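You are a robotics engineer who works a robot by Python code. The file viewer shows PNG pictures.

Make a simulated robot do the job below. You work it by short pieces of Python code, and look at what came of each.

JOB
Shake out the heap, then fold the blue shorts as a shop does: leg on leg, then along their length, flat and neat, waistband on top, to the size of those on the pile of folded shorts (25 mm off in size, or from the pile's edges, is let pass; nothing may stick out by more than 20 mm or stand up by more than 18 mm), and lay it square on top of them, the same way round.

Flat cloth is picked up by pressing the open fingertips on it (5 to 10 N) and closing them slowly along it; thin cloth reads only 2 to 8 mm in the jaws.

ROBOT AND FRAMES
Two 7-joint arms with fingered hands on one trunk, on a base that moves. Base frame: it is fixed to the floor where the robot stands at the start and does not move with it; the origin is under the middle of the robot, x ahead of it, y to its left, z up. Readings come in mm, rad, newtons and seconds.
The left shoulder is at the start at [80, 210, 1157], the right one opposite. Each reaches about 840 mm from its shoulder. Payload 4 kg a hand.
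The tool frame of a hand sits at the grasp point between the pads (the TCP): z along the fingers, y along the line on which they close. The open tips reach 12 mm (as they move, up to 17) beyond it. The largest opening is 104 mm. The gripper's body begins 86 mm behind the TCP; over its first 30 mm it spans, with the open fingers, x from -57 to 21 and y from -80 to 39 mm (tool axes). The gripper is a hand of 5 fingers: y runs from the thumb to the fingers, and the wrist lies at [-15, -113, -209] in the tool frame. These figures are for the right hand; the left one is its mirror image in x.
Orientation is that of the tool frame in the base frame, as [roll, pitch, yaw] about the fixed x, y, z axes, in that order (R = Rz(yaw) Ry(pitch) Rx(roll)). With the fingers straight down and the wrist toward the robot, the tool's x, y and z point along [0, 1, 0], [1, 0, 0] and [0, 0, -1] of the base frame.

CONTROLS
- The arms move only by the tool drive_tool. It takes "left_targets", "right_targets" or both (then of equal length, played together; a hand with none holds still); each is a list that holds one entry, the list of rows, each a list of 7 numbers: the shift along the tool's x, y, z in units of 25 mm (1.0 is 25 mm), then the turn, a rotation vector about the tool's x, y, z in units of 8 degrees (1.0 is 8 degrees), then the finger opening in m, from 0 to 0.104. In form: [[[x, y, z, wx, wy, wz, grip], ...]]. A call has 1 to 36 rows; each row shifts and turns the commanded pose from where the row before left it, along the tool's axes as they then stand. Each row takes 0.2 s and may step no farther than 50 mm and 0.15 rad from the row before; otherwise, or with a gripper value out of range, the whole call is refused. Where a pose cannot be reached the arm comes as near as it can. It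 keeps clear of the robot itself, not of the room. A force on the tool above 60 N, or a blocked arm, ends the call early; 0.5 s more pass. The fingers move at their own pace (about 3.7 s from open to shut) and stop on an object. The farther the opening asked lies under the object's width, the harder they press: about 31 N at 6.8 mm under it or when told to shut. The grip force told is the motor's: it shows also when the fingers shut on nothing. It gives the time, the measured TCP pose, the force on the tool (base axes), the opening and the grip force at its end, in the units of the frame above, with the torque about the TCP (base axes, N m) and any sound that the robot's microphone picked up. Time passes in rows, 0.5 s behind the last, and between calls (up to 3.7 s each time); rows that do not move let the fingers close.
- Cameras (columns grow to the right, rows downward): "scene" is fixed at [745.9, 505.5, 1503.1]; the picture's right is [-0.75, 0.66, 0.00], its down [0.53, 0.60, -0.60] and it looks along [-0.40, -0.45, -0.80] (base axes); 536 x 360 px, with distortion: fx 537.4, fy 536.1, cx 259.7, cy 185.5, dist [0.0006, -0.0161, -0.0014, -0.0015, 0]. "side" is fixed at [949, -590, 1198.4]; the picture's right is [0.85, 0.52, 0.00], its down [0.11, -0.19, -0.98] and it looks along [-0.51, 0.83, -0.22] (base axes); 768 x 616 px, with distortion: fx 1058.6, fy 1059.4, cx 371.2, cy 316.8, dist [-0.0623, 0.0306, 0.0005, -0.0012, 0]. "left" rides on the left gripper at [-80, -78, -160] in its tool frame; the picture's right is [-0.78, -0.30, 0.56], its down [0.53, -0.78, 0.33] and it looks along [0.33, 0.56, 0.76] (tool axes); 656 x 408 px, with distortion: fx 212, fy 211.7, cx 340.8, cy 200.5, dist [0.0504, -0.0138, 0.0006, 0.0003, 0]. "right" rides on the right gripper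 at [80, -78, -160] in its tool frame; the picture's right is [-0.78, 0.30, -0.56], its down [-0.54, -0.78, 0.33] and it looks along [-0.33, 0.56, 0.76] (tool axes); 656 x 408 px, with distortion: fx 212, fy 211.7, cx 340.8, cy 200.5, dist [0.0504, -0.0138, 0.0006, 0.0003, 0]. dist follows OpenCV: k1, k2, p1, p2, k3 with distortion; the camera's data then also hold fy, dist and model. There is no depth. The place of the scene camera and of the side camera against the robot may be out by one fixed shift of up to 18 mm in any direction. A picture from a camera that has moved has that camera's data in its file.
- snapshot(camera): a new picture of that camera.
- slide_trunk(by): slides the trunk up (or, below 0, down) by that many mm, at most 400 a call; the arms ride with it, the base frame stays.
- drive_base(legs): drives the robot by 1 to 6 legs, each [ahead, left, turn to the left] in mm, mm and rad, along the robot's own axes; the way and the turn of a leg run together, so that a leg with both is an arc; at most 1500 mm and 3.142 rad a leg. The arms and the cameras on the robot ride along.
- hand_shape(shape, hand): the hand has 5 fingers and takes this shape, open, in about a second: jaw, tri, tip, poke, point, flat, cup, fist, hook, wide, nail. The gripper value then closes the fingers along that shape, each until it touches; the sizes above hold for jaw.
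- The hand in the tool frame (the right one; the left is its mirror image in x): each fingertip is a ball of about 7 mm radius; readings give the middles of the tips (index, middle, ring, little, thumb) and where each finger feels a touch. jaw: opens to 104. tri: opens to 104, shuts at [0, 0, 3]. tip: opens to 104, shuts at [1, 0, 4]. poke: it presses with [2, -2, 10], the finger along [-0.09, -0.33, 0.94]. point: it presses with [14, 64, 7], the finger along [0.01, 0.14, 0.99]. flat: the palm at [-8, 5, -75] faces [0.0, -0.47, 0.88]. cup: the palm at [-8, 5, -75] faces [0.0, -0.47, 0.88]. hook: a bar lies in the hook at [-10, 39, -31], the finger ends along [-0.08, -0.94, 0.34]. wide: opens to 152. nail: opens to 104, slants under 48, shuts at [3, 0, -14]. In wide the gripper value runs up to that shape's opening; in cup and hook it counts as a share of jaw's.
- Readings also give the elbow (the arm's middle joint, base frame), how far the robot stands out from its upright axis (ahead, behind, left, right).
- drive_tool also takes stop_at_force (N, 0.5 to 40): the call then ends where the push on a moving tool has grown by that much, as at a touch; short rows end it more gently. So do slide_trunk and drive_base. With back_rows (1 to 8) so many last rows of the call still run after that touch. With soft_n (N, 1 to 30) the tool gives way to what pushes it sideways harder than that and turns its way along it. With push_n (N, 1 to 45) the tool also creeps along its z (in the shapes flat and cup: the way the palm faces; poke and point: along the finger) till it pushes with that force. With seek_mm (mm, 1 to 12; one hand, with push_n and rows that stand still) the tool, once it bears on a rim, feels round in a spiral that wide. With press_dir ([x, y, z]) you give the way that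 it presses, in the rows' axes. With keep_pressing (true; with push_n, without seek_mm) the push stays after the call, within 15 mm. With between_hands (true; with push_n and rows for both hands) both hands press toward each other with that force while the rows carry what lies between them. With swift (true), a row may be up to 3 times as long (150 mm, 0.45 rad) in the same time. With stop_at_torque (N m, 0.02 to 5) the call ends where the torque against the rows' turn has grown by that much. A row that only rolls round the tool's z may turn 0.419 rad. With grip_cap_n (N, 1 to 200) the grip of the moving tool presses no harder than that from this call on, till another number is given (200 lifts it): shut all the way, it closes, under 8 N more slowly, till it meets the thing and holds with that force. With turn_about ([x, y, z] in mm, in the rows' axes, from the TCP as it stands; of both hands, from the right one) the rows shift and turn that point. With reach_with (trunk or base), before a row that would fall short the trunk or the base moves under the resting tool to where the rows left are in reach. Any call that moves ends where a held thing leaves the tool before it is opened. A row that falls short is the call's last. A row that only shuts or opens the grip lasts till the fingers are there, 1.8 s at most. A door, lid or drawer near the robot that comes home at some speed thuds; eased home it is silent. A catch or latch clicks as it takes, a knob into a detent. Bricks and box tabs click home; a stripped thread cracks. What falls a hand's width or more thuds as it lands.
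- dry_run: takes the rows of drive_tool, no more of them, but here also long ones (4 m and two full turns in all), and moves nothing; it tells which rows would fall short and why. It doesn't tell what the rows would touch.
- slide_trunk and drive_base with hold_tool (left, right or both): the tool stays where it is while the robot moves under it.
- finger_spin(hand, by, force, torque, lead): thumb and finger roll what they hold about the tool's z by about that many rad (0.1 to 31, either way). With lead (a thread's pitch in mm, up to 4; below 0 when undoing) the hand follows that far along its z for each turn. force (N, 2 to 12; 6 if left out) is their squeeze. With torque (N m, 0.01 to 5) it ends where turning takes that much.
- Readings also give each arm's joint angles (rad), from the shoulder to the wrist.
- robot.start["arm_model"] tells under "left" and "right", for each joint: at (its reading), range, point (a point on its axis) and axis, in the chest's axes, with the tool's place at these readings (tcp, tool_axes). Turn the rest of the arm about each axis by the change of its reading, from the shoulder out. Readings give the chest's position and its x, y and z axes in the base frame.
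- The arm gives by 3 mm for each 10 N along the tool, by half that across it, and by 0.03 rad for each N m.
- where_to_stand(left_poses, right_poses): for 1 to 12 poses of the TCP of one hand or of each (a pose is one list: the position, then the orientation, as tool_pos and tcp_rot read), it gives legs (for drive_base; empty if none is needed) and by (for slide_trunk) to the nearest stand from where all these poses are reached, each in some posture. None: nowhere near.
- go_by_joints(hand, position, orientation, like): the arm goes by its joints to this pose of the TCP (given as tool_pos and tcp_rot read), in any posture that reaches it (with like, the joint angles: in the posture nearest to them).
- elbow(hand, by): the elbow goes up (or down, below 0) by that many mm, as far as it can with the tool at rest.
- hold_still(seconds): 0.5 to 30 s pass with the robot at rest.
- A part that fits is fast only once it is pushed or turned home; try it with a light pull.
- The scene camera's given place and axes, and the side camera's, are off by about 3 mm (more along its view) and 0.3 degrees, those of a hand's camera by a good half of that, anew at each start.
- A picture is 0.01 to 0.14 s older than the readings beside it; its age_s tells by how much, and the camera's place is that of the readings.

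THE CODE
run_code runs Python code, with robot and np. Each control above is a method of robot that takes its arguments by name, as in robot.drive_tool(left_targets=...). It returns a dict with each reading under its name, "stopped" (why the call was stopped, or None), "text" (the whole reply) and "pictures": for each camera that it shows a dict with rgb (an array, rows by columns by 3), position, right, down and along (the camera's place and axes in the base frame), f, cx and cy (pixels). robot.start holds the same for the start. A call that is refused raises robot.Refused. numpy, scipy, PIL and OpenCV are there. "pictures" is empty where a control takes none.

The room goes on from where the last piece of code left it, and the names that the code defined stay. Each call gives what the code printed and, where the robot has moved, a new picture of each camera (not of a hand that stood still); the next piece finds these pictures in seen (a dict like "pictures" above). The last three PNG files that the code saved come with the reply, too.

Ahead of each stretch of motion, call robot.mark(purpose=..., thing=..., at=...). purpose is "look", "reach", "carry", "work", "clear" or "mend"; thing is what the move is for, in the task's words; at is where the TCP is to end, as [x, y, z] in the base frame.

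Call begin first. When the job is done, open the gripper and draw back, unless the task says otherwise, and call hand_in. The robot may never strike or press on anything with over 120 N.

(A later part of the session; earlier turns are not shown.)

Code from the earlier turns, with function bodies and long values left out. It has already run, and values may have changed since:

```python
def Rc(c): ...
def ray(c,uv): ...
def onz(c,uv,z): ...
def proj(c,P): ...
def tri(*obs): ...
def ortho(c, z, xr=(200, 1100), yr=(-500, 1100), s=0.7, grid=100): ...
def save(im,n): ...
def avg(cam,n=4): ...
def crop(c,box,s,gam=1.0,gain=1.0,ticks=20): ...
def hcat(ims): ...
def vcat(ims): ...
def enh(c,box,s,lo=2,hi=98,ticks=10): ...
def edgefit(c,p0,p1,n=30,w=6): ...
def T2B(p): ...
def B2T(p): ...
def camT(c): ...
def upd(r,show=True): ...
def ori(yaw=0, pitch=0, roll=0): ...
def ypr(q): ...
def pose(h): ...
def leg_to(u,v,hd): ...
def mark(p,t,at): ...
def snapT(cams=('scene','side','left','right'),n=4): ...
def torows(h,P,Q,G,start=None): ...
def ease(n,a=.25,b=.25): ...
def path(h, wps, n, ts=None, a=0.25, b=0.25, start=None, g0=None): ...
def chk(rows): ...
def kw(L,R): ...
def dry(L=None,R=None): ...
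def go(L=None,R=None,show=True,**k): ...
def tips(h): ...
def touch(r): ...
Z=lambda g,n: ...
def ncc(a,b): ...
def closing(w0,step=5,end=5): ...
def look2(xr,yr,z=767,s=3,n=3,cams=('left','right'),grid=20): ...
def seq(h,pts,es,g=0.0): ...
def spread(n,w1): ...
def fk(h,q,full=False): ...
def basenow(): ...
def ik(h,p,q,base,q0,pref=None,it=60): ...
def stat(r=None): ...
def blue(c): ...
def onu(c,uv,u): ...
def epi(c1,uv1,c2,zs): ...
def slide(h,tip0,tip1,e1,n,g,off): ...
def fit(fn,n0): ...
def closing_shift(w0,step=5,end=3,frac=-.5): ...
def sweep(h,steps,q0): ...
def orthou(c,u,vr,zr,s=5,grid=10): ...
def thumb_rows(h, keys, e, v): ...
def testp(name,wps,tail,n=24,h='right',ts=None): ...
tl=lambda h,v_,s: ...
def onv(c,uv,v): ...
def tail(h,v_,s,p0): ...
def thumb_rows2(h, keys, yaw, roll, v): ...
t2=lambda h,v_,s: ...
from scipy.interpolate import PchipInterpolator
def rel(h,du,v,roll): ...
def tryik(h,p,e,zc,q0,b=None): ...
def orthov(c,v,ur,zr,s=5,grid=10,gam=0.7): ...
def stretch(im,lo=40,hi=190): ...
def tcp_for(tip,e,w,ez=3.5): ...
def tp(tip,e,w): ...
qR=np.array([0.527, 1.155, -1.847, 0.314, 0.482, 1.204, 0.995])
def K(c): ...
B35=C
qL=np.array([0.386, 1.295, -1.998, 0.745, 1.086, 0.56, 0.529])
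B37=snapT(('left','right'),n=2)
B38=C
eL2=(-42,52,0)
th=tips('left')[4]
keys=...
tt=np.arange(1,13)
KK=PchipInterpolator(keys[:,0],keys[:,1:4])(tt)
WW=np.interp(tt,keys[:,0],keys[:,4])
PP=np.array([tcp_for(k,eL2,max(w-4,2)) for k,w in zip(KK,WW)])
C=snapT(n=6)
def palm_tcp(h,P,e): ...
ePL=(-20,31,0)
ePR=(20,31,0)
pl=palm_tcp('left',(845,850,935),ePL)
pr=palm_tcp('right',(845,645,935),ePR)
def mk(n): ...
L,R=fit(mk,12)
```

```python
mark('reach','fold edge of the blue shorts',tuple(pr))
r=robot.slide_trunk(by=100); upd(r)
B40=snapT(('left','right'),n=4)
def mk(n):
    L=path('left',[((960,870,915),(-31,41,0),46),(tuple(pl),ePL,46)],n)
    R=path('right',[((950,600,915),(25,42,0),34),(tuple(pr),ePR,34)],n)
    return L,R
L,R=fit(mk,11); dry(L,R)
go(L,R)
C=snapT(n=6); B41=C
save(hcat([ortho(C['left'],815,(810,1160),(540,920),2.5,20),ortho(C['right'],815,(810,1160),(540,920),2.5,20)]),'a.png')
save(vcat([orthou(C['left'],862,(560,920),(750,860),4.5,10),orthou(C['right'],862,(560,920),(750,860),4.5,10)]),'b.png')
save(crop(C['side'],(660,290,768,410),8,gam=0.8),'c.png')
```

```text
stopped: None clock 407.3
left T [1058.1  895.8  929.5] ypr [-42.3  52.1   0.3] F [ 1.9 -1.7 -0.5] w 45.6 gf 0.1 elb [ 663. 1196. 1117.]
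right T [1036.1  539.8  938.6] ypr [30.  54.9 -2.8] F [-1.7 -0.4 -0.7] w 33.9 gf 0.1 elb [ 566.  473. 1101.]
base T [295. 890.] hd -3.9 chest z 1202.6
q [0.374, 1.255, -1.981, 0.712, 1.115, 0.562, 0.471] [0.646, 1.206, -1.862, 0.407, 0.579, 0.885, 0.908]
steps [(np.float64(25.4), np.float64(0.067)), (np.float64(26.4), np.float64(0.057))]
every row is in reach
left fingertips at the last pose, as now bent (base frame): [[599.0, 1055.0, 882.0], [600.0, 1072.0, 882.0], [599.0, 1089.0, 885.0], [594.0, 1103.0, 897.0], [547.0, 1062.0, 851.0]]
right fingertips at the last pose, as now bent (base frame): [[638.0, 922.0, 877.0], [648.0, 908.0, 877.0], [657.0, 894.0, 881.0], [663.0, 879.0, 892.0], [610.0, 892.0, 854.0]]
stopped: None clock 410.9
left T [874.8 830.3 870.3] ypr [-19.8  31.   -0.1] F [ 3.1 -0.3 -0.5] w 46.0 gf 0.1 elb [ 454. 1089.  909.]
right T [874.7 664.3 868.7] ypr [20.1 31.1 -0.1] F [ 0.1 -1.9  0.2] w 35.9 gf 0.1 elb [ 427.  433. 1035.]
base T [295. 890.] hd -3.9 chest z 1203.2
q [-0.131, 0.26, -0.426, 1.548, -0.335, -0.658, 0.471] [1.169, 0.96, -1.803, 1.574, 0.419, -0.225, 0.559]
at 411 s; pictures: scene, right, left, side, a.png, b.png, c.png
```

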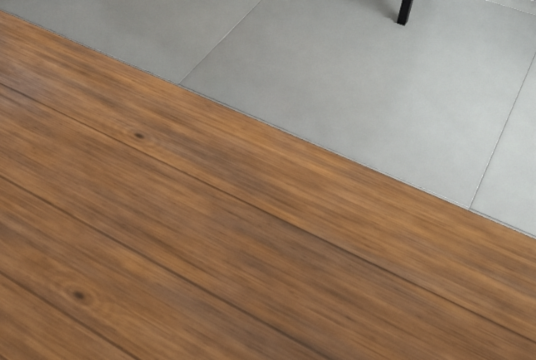

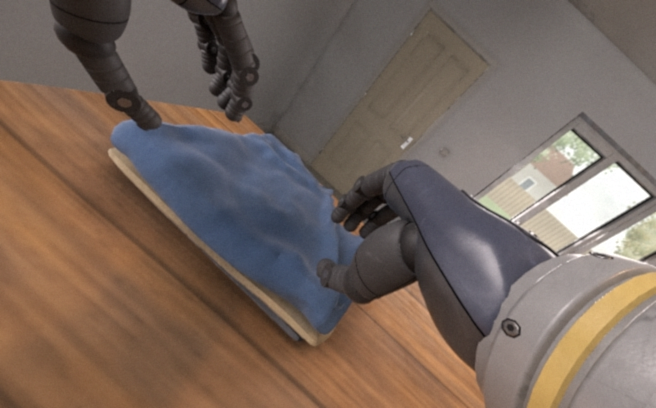

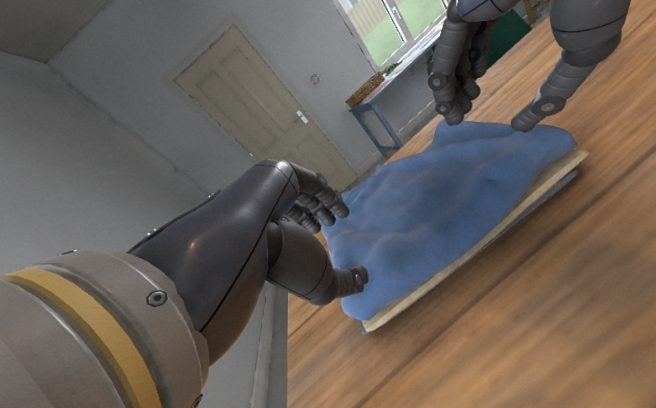

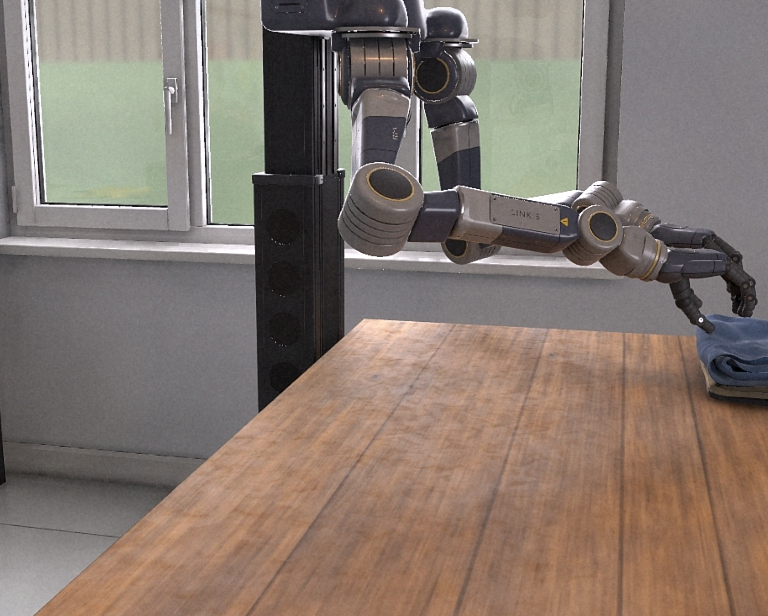

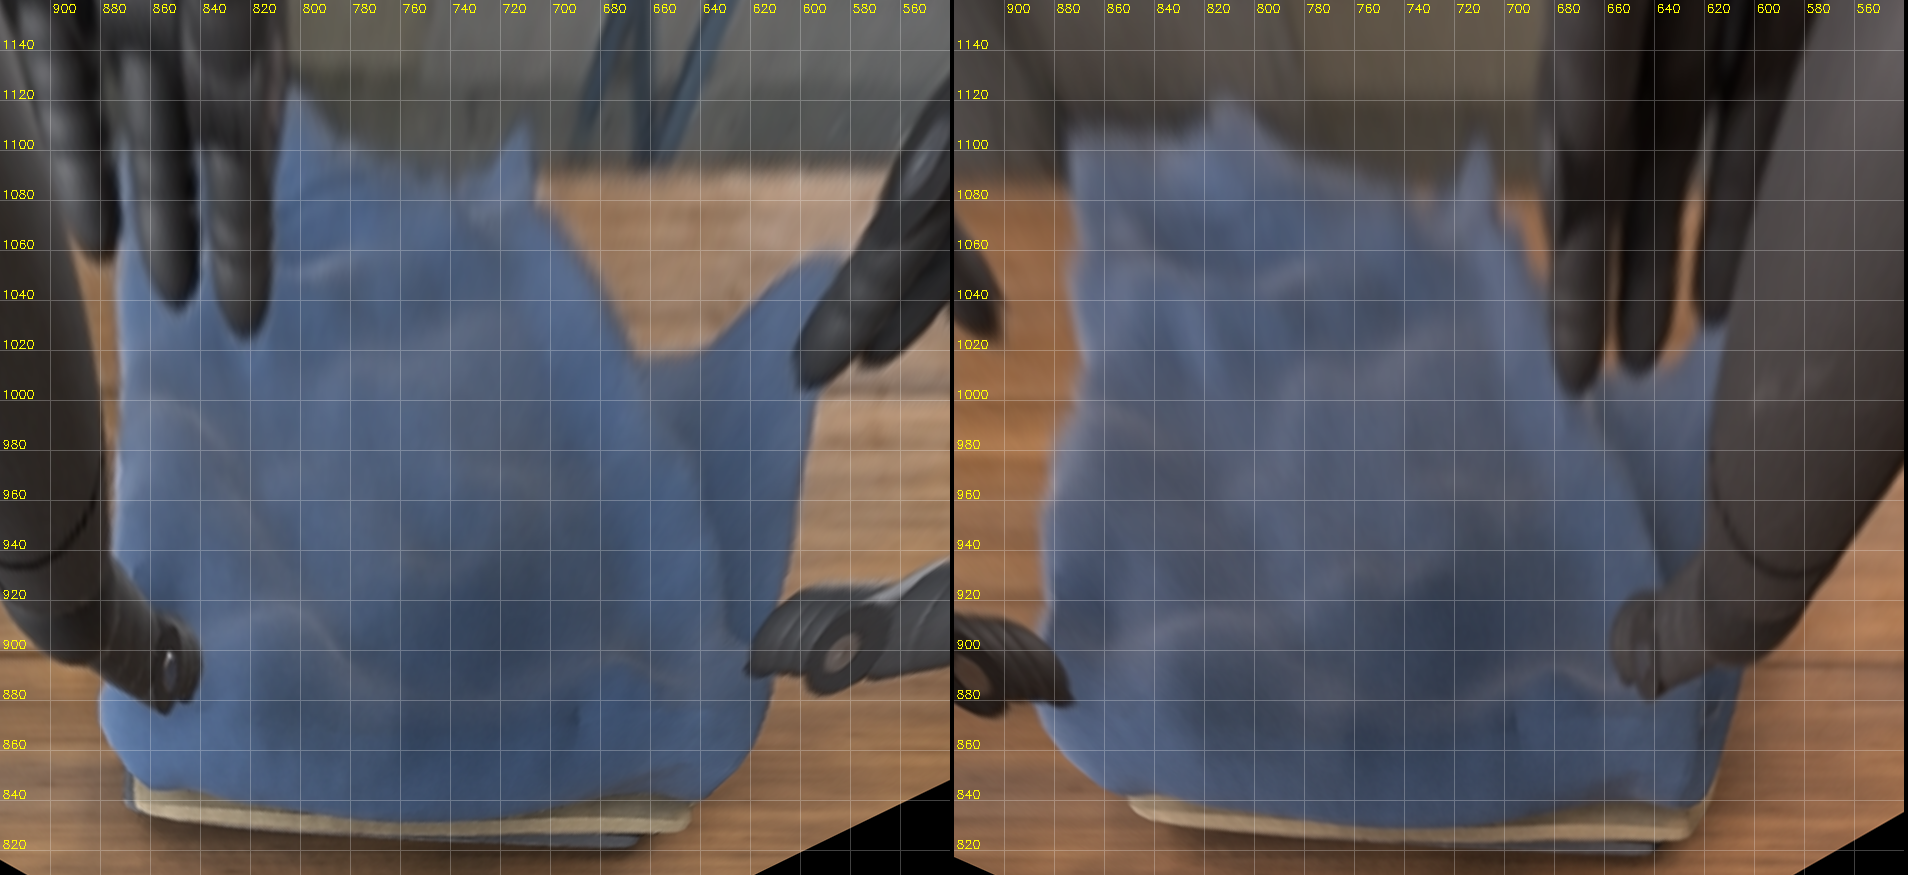

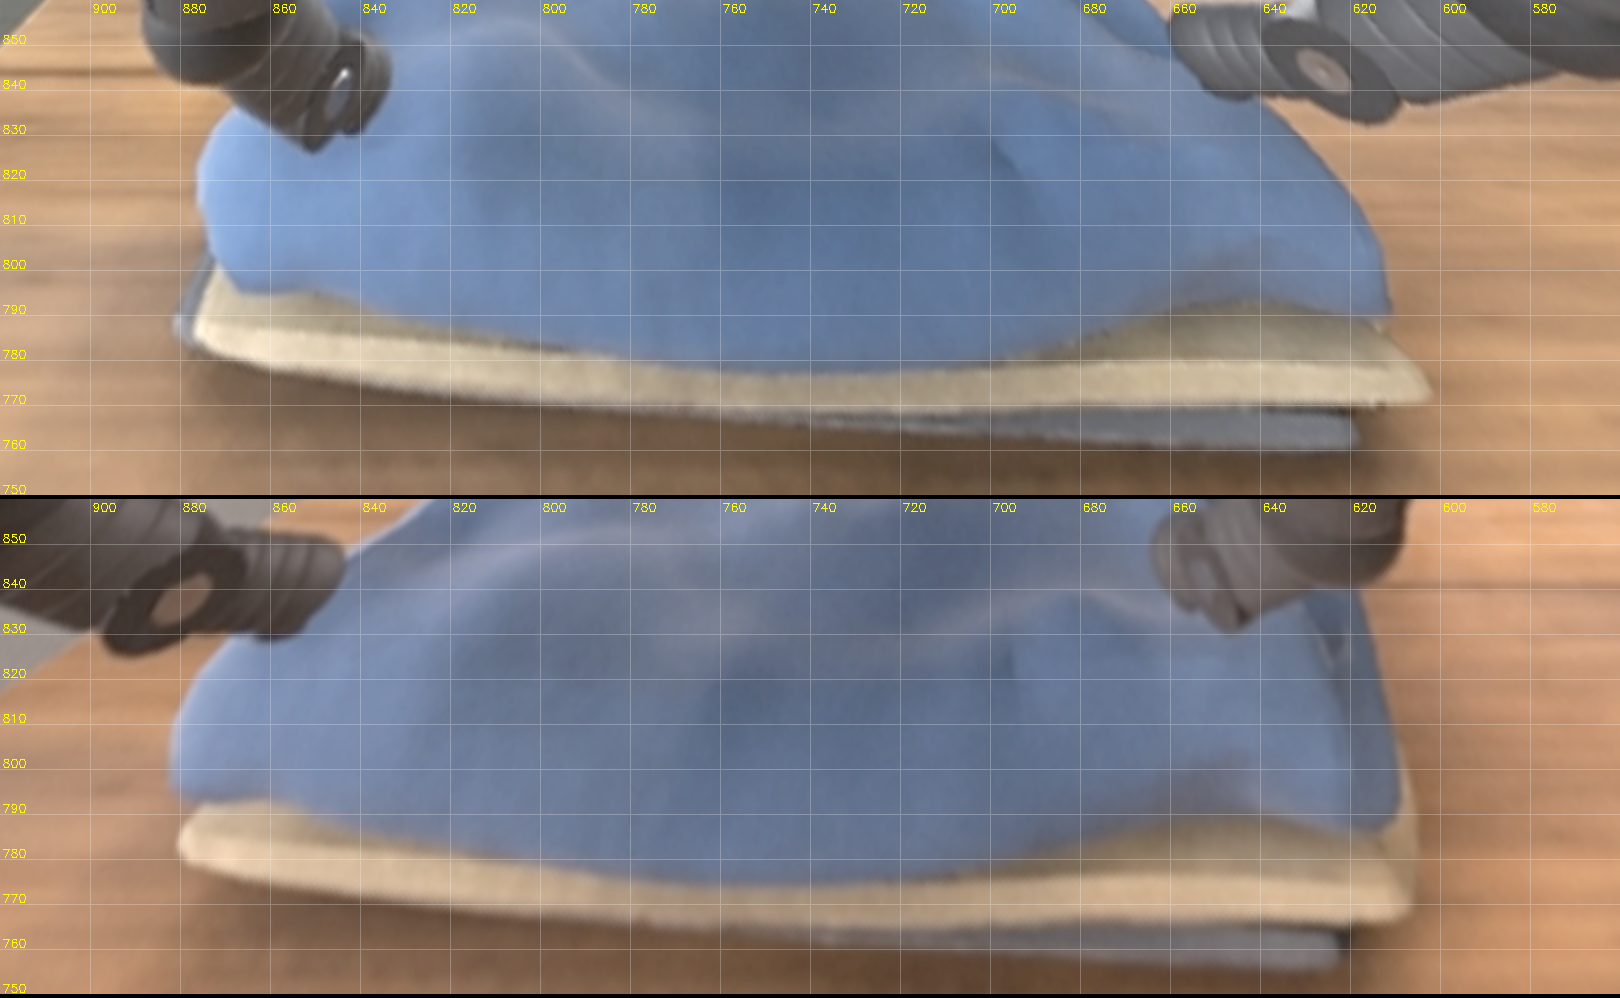

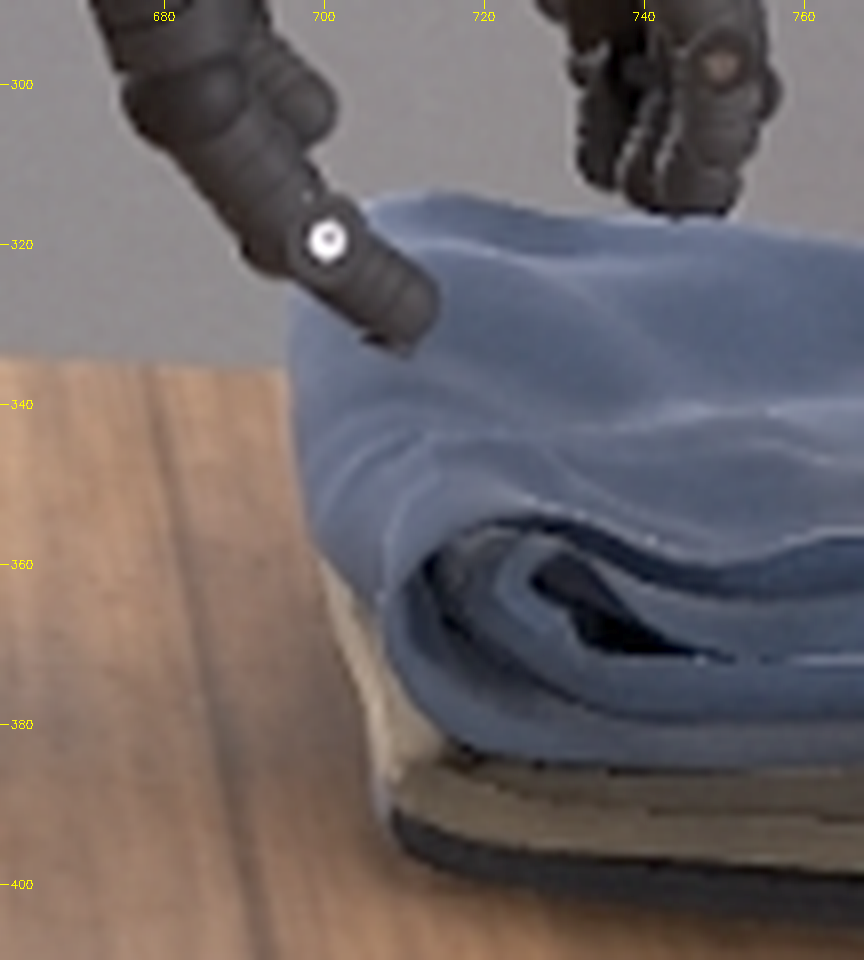

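```python
mark('reach','fold edge of the blue shorts',tuple(pr))
try:
    r=robot.hand_shape(shape='flat',hand='both'); upd(r)
except robot.Refused as ex:
    print('refused',ex)
    r=robot.hand_shape(shape='flat',hand='left'); upd(r)
    r=robot.hand_shape(shape='flat',hand='right'); upd(r)
print(r['text'][:1500])
for h in ('left','right'):
    print(h,tips(h).round(), pose(h)[1].inv().apply(tips(h)-pose(h)[0]).round())
C=snapT(n=3); B42=C
save(crop(C['side'],(600,200,768,410),5,gam=0.8),'c.png')
```

```text
refused no such shape or hand
stopped: None clock 411.8
left T [874.8 830.3 870.4] ypr [-19.8  31.1  -0.1] F [ 3.1 -0.1 -0.4] w 0.0 gf 0.0 elb [ 454. 1089.  909.]
right T [874.7 664.3 868.8] ypr [20.1 31.1 -0.1] F [ 0.1 -1.9  0.2] w 35.9 gf 0.0 elb [ 427.  433. 1035.]
base T [295. 890.] hd -3.9 chest z 1203.2
q [-0.131, 0.26, -0.426, 1.548, -0.335, -0.658, 0.471] [1.169, 0.96, -1.803, 1.574, 0.419, -0.225, 0.559]
stopped: None clock 412.7
left T [874.8 830.4 870.3] ypr [-19.8  31.1  -0.1] F [ 3.1 -0.2 -0.5] w 0.0 gf 0.1 elb [ 454. 1089.  909.]
right T [874.7 664.4 868.8] ypr [20.1 31.1 -0.1] F [ 0.1 -1.9  0.3] w 95.9 gf 0.0 elb [ 427.  433. 1035.]
base T [295. 890.] hd -3.9 chest z 1203.2
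q [-0.131, 0.26, -0.426, 1.548, -0.335, -0.658, 0.471] [1.169, 0.96, -1.803, 1.574, 0.419, -0.225, 0.559]
clock: 412.7
left_tool_pos: [572.6, 1061.6, 870.3]
left_tcp_rot: [2.599, 0.002, 1.54]
left_force: [3.0, 0.8, -0.5]
left_ft_torque: [0.3, 0.25, 0.06]
left_gripper_width: 0.0
left_gripper_force: 0.1
left_shape: flat
left_fingertips: [[-11.3, 93.5, -22.5], [11.7, 105.8, -19.1], [33.1, 97.0, -23.8], [54.9, 75.2, -35.2], [-40.5, 56.3, -47.2]]
left_joint angles: [-0.131, 0.26, -0.426, 1.548, -0.335, -0.658, 0.471]
left_elbow: [92.0, 1176.0, 909.0]
right_tool_pos: [624.2, 903.8, 868.8]
right_tcp_rot: [2.599, 0.001, 2.237]
right_force: [0.7, -1.8, 0.3]
right_ft_torque: [0.07, 0.03, 0.12]
right_gripper_width: 95.9
right_gripper_force: 0.0
right_shape: flat
right_fingertips: [[11.1, 91.2, -19.3], [-11.1, 104.9, -16.6], [-33.0, 94.5, -21.3], [-54.4, 71.5, -31.2], [46.5, 53.0, -44.8]]
right_joint angles: [1.169, 0.96, -1.803, 1.574, 0.419, -0.225, 0.559]
right_elbow: [271.0, 544.0, 1035.0]
trunk travel left (down, up): [-578.0, 262.0]
robot x, y, heading: [3.4, 937.3, 0.248]
stands out: [680.0, 270.0, 280.0, 520.0]
chest position: [10.5, 936.9, 1203.2]
chest axes: [[0.9694, 0.2456, -0.0023], [-0.2456, 0.9694, 0.0009], [0.0024, -0.0003, 1.0]]
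left [[935. 797. 938.]
 [955. 814. 941.]
 [953. 838. 941.]
 [937. 866. 939.]
 [883. 784. 940.]] [[-11.  93. -23.]
 [ 12. 106. -19.]
 [ 33.  97. -24.]
 [ 55.  75. -35.]
 [-40.  56. -47.]]
right [[935. 698. 932.]
 [955. 682. 937.]
 [952. 657. 936.]
 [936. 629. 932.]
 [880. 716. 934.]] [[ 11.  91. -19.]
 [-11. 105. -17.]
 [-33.  95. -21.]
 [-54.  71. -31.]
 [ 47.  53. -45.]]
at 413 s; pictures: scene, right, left, side, c.png
```

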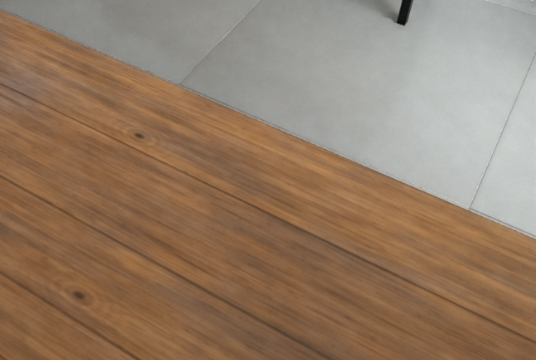

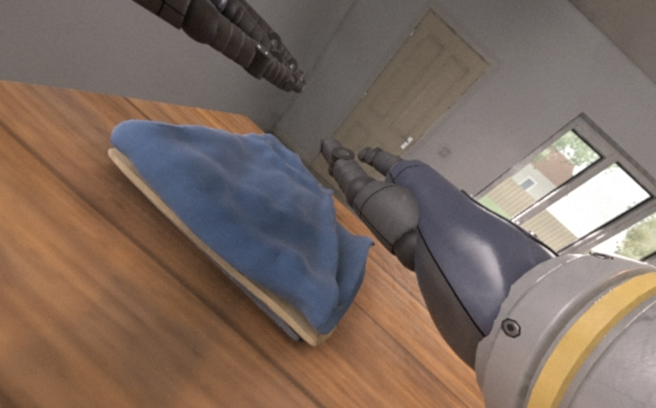

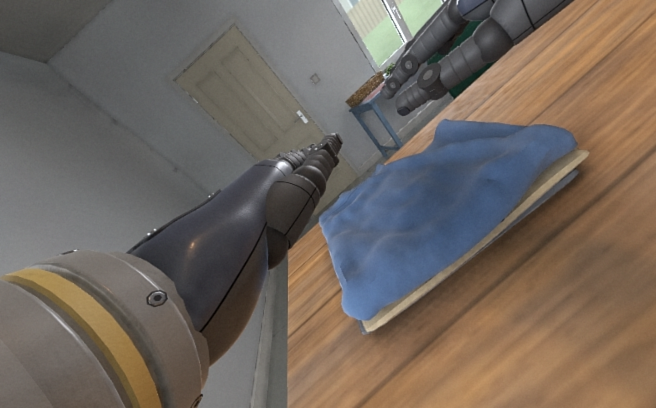

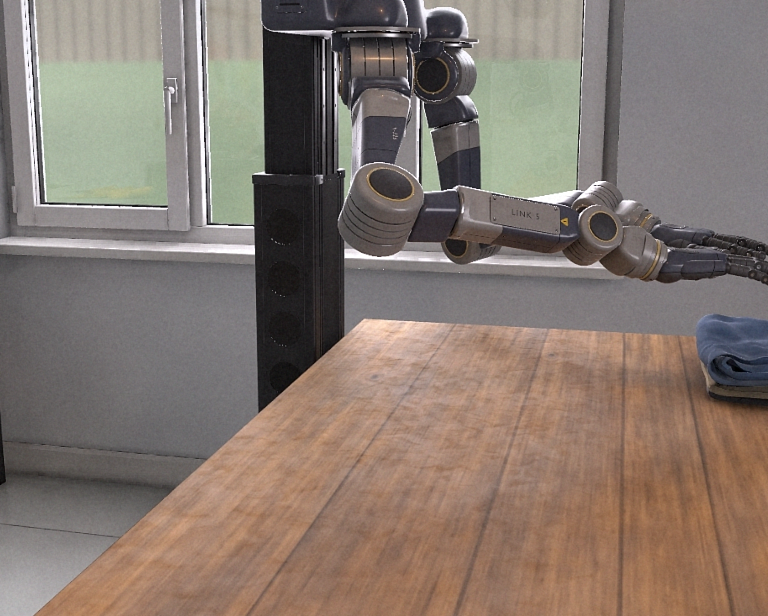

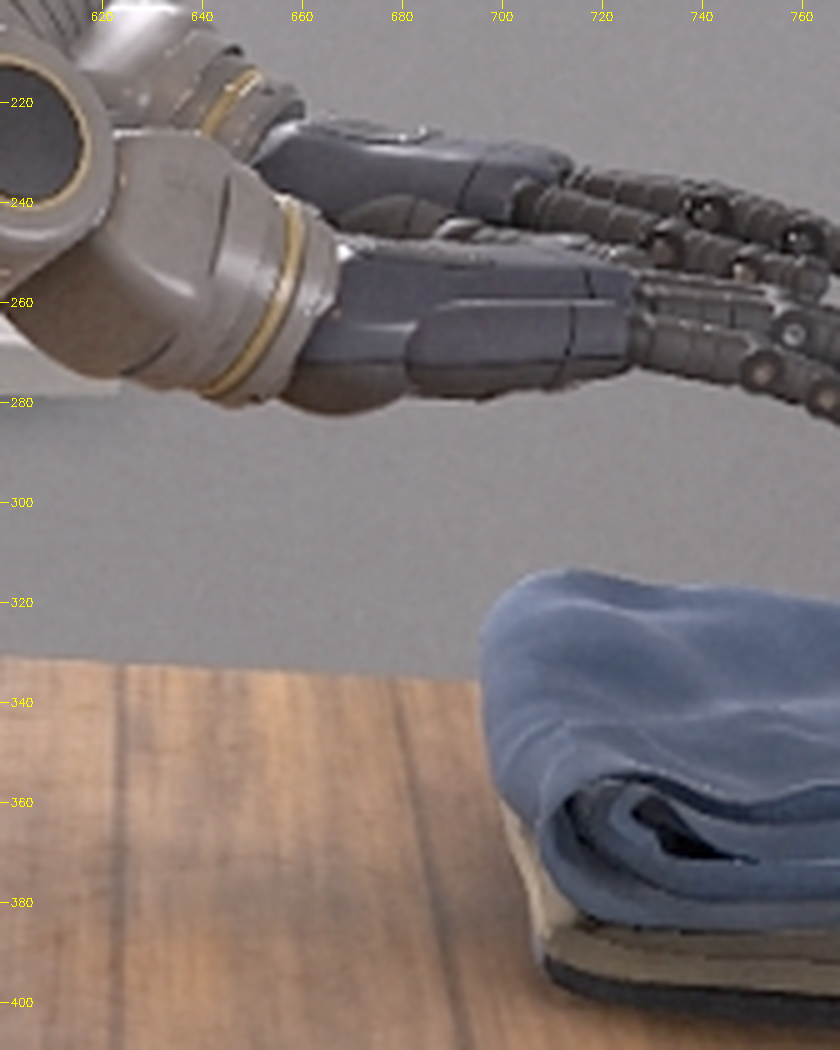

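```python
pl2=palm_tcp('left',(868,848,830),ePL); pr2=palm_tcp('right',(868,648,830),ePR)
def mk(n):
    L=path('left',[(tuple(pl2+[0,0,40]),ePL,104),(tuple(pl2),ePL,104)],n,b=0.4)
    R=path('right',[(tuple(pr2+[0,0,40]),ePR,104),(tuple(pr2),ePR,104)],n,b=0.4)
    for r_ in L+R: r_[6]=0.104
    return L,R
L,R=fit(mk,11); dry(L,R)
mark('work','fold edge of the blue shorts',tuple(pr2-[0,0,18]))
go(L,R)
r=go(Z(0.104,12),Z(0.104,12),push_n=15)
C=snapT(n=3); B43=C
for h in ('left','right'):
    print(h,'palm',(pose(h)[0]+pose(h)[1].apply([-8 if h=='right' else 8,5,-75])).round(),tips(h).round()[:,2])
print([l for l in r['text'].split('\n') if 'touch' in l or 'force' in l or 'push' in l])
save(crop(C['side'],(600,260,768,420),6,gam=0.8),'c.png')
```

```text
steps [(np.float64(15.2), np.float64(0.001)), (np.float64(15.0), np.float64(0.001))]
every row is in reach
left fingertips at the last pose, as now bent (base frame): [[663.0, 1054.0, 830.0], [675.0, 1075.0, 833.0], [666.0, 1098.0, 833.0], [641.0, 1121.0, 832.0], [617.0, 1025.0, 832.0]]
right fingertips at the last pose, as now bent (base frame): [[693.0, 964.0, 826.0], [716.0, 954.0, 831.0], [721.0, 931.0, 830.0], [714.0, 899.0, 826.0], [635.0, 964.0, 829.0]]
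stopped: None clock 415.4
left T [896.9 829.3 762.6] ypr [-19.9  30.9   0. ] F [ 2.8 -1.1  0. ] w 0.0 gf 0.1 elb [ 458. 1079.  910.]
right T [897.2 667.  763.5] ypr [20.1 31.2 -0.1] F [-1.  -0.2  0.2] w 95.9 gf 0.1 elb [447. 478. 991.]
base T [295. 890.] hd -3.9 chest z 1203.2
q [-0.223, 0.283, -0.312, 1.152, -0.651, -0.323, 0.801] [1.012, 0.77, -1.758, 1.182, 0.342, 0.026, 0.489]
stopped: None clock 418.3
left T [898.8 827.8 728.6] ypr [-20.   31.7  -0.1] F [ 1.9  0.4 10. ] w 0.0 gf 0.0 elb [ 459. 1067.  911.]
right T [899.8 668.8 728.1] ypr [20.  31.8  0.1] F [-1.9 -0.6  7.4] w 0.0 gf 0.1 elb [455. 496. 978.]
base T [295. 890.] hd -3.9 chest z 1203.3
q [-0.346, 0.304, -0.152, 0.99, -1.044, -0.208, 1.155] [0.93, 0.712, -1.712, 1.014, 0.328, 0.145, 0.468]
left palm [869. 847. 795.] [800. 800. 800. 798. 799.]
right palm [869. 649. 794.] [799. 800. 801. 800. 799.]
['left_force: [1.7, 1.0, 10.0]', 'left_mean force: [1.59, 0.07, 5.71]', 'left_gripper_force: 0.0', 'right_force: [-1.6, -1.2, 7.4]', 'right_mean force: [-1.33, -1.51, 4.48]', 'right_gripper_force: 0.1']
at 418 s; pictures: scene, right, left, side, c.png
```

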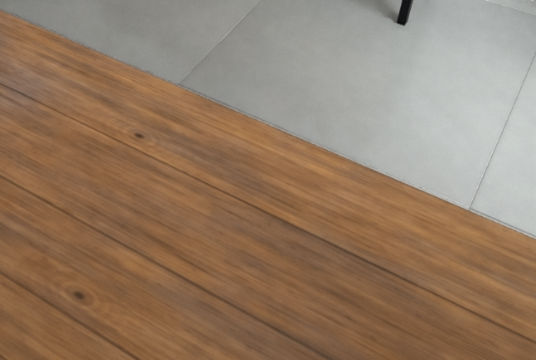

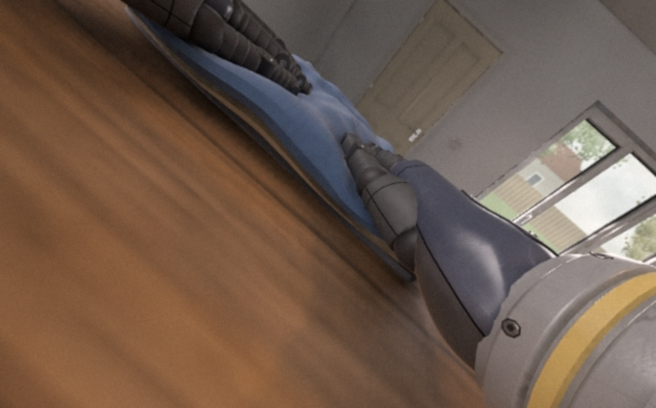

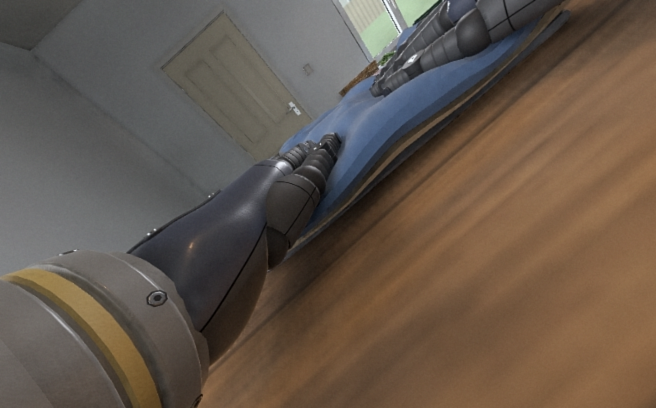

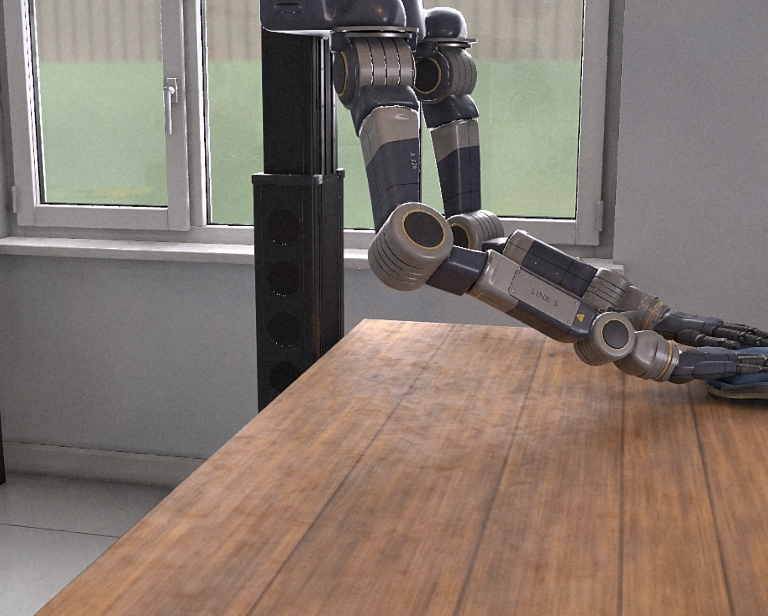

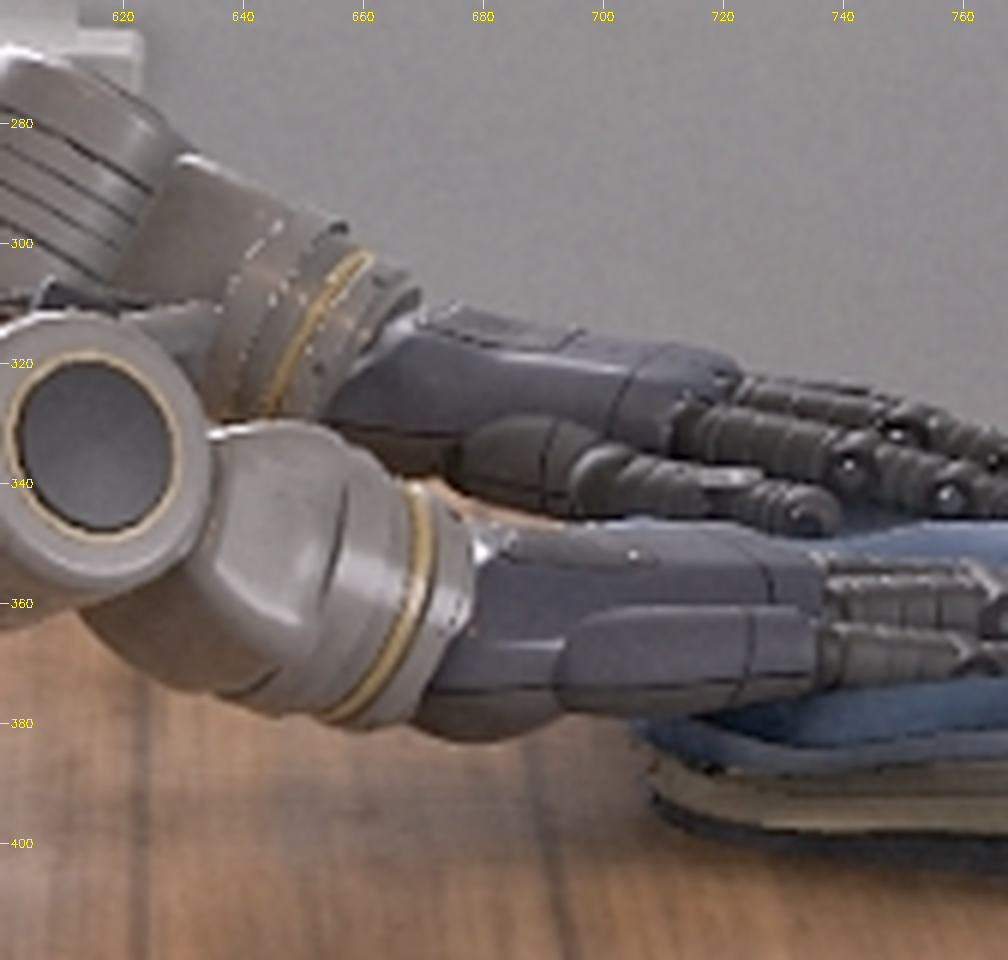

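```python
pl3=palm_tcp('left',(800,860,885),ePL); pr3=palm_tcp('right',(800,636,885),ePR)
def mk(n):
    L=path('left',[(tuple(pl2+[1,0,-8]),ePL,104),(tuple(pl2+[-4,0,25]),ePL,104),(tuple(pl3),ePL,104)],n)
    R=path('right',[(tuple(pr2+[1,0,-8]),ePR,104),(tuple(pr2+[-4,0,25]),ePR,104),(tuple(pr3),ePR,104)],n)
    for r_ in L+R: r_[6]=0.104
    return L,R
L,R=fit(mk,13); dry(L,R)
mark('clear','blue shorts',tuple(pr3))
go(L,R)
C=snapT(n=6); B44=C
save(hcat([crop(B42['side'],(680,300,768,410),8,gam=0.8),crop(C['side'],(680,300,768,410),8,gam=0.8)]),'c.png')
save(vcat([orthou(C['left'],870,(560,920),(750,860),4.5,10),orthou(C['right'],870,(560,920),(750,860),4.5,10)]),'b.png')
print(C['left']['position'],C['right']['position'])
```

```text
steps [(np.float64(15.6), np.float64(0.005)), (np.float64(15.7), np.float64(0.006))]
every row is in reach
left fingertips at the last pose, as now bent (base frame): [[598.0, 1043.0, 882.0], [610.0, 1066.0, 882.0], [602.0, 1087.0, 882.0], [576.0, 1111.0, 882.0], [551.0, 1017.0, 883.0]]
right fingertips at the last pose, as now bent (base frame): [[634.0, 934.0, 883.0], [656.0, 924.0, 884.0], [661.0, 900.0, 884.0], [656.0, 867.0, 884.0], [581.0, 928.0, 883.0]]
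stopped: None clock 421.4
left T [830.7 840.6 813.1] ypr [-19.9  30.2  -0.1] F [ 0.8 -0.2 -0.5] w 95.9 gf 0.1 elb [ 400. 1098.  903.]
right T [830.5 654.8 814.4] ypr [19.6 30.4 -0. ] F [ 0.1 -0.7 -1.2] w 0.0 gf 0.0 elb [ 379.  445. 1007.]
base T [295. 890.] hd -3.9 chest z 1203.2
q [-0.166, 0.077, -0.38, 1.548, -0.485, -0.515, 0.564] [1.36, 0.834, -1.948, 1.571, 0.339, -0.131, 0.476]
[664.26694695 815.76604685 912.7       ] [663.73274489 681.55466645 913.2       ]
at 421 s; pictures: scene, right, left, side, c.png, b.png
```

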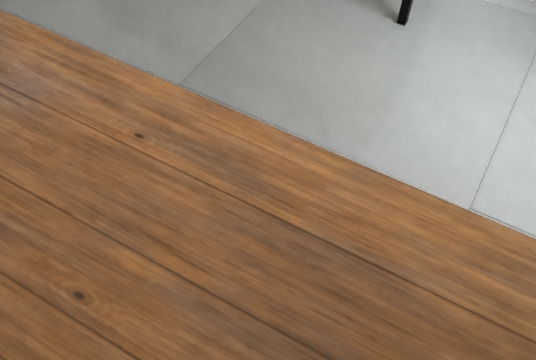

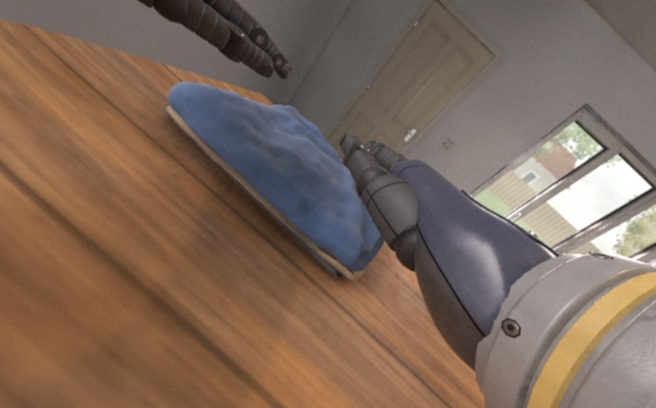

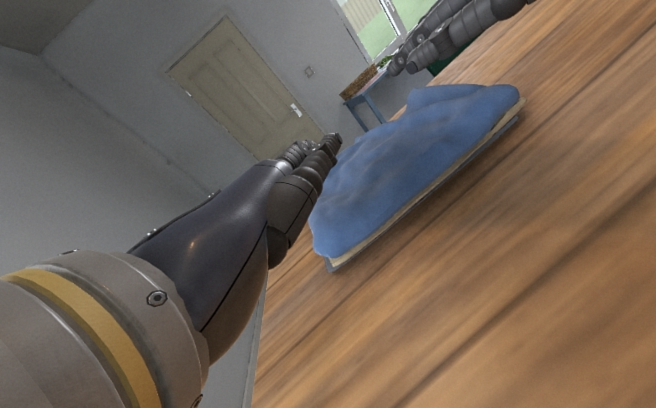

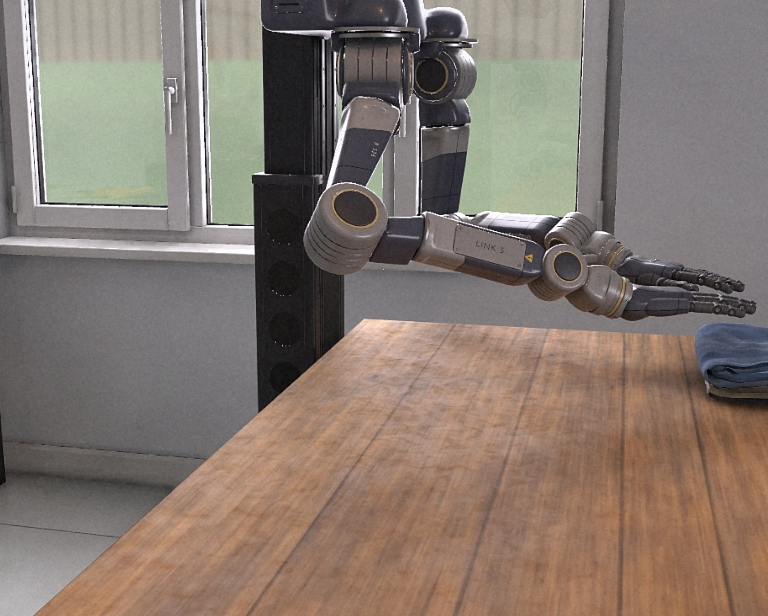

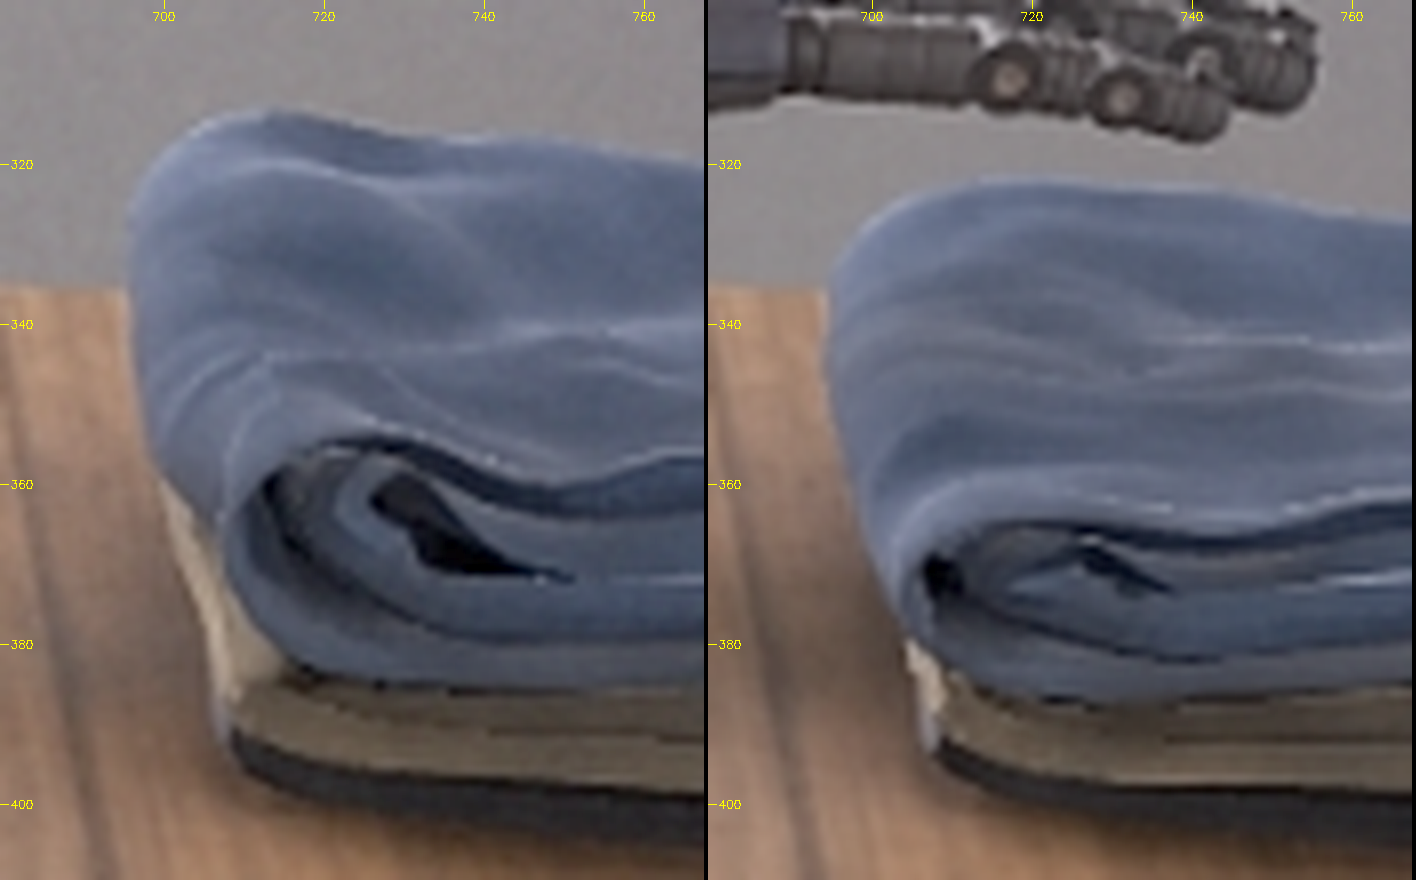

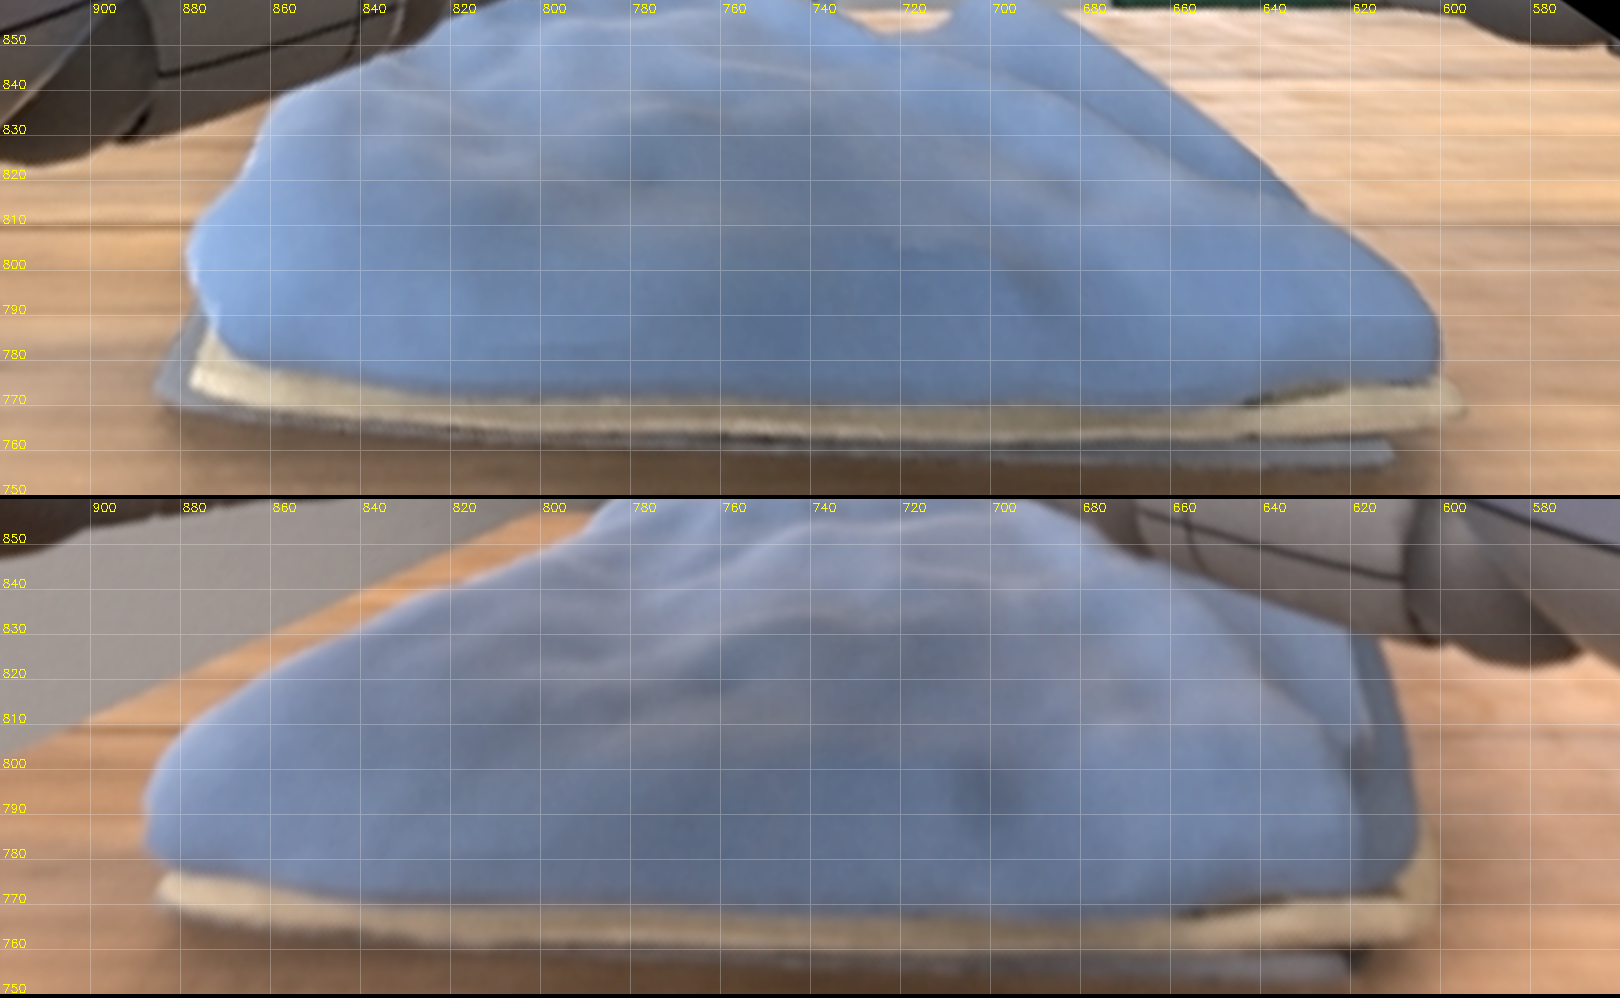

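```python
C=snapT(n=10); B44=C
save(vcat([stretch(orthou(C['left'],1080,(540,920),(760,870),4,10)),stretch(orthou(C['right'],1080,(540,920),(760,870),4,10))]),'a.png')
save(vcat([stretch(orthou(B42['left'],1080,(540,920),(760,870),4,10)),stretch(orthou(B42['right'],1080,(540,920),(760,870),4,10))]),'b.png')
save(hcat([ortho(B40['left'],812,(900,1160),(540,920),2.5,20),ortho(B40['right'],812,(900,1160),(540,920),2.5,20)]),'c.png')
print(B42['left']['position'],B42['right']['position'],B40['left']['position'],B40['right']['position'])
```

```text
[707.07136726 805.73302129 967.7       ] [706.4490947  689.23017679 965.4       ] [874.89524587 952.03423718 966.4       ] [842.45936428 530.46259014 964.6       ]
at 421 s; pictures: a.png, b.png, c.png
```

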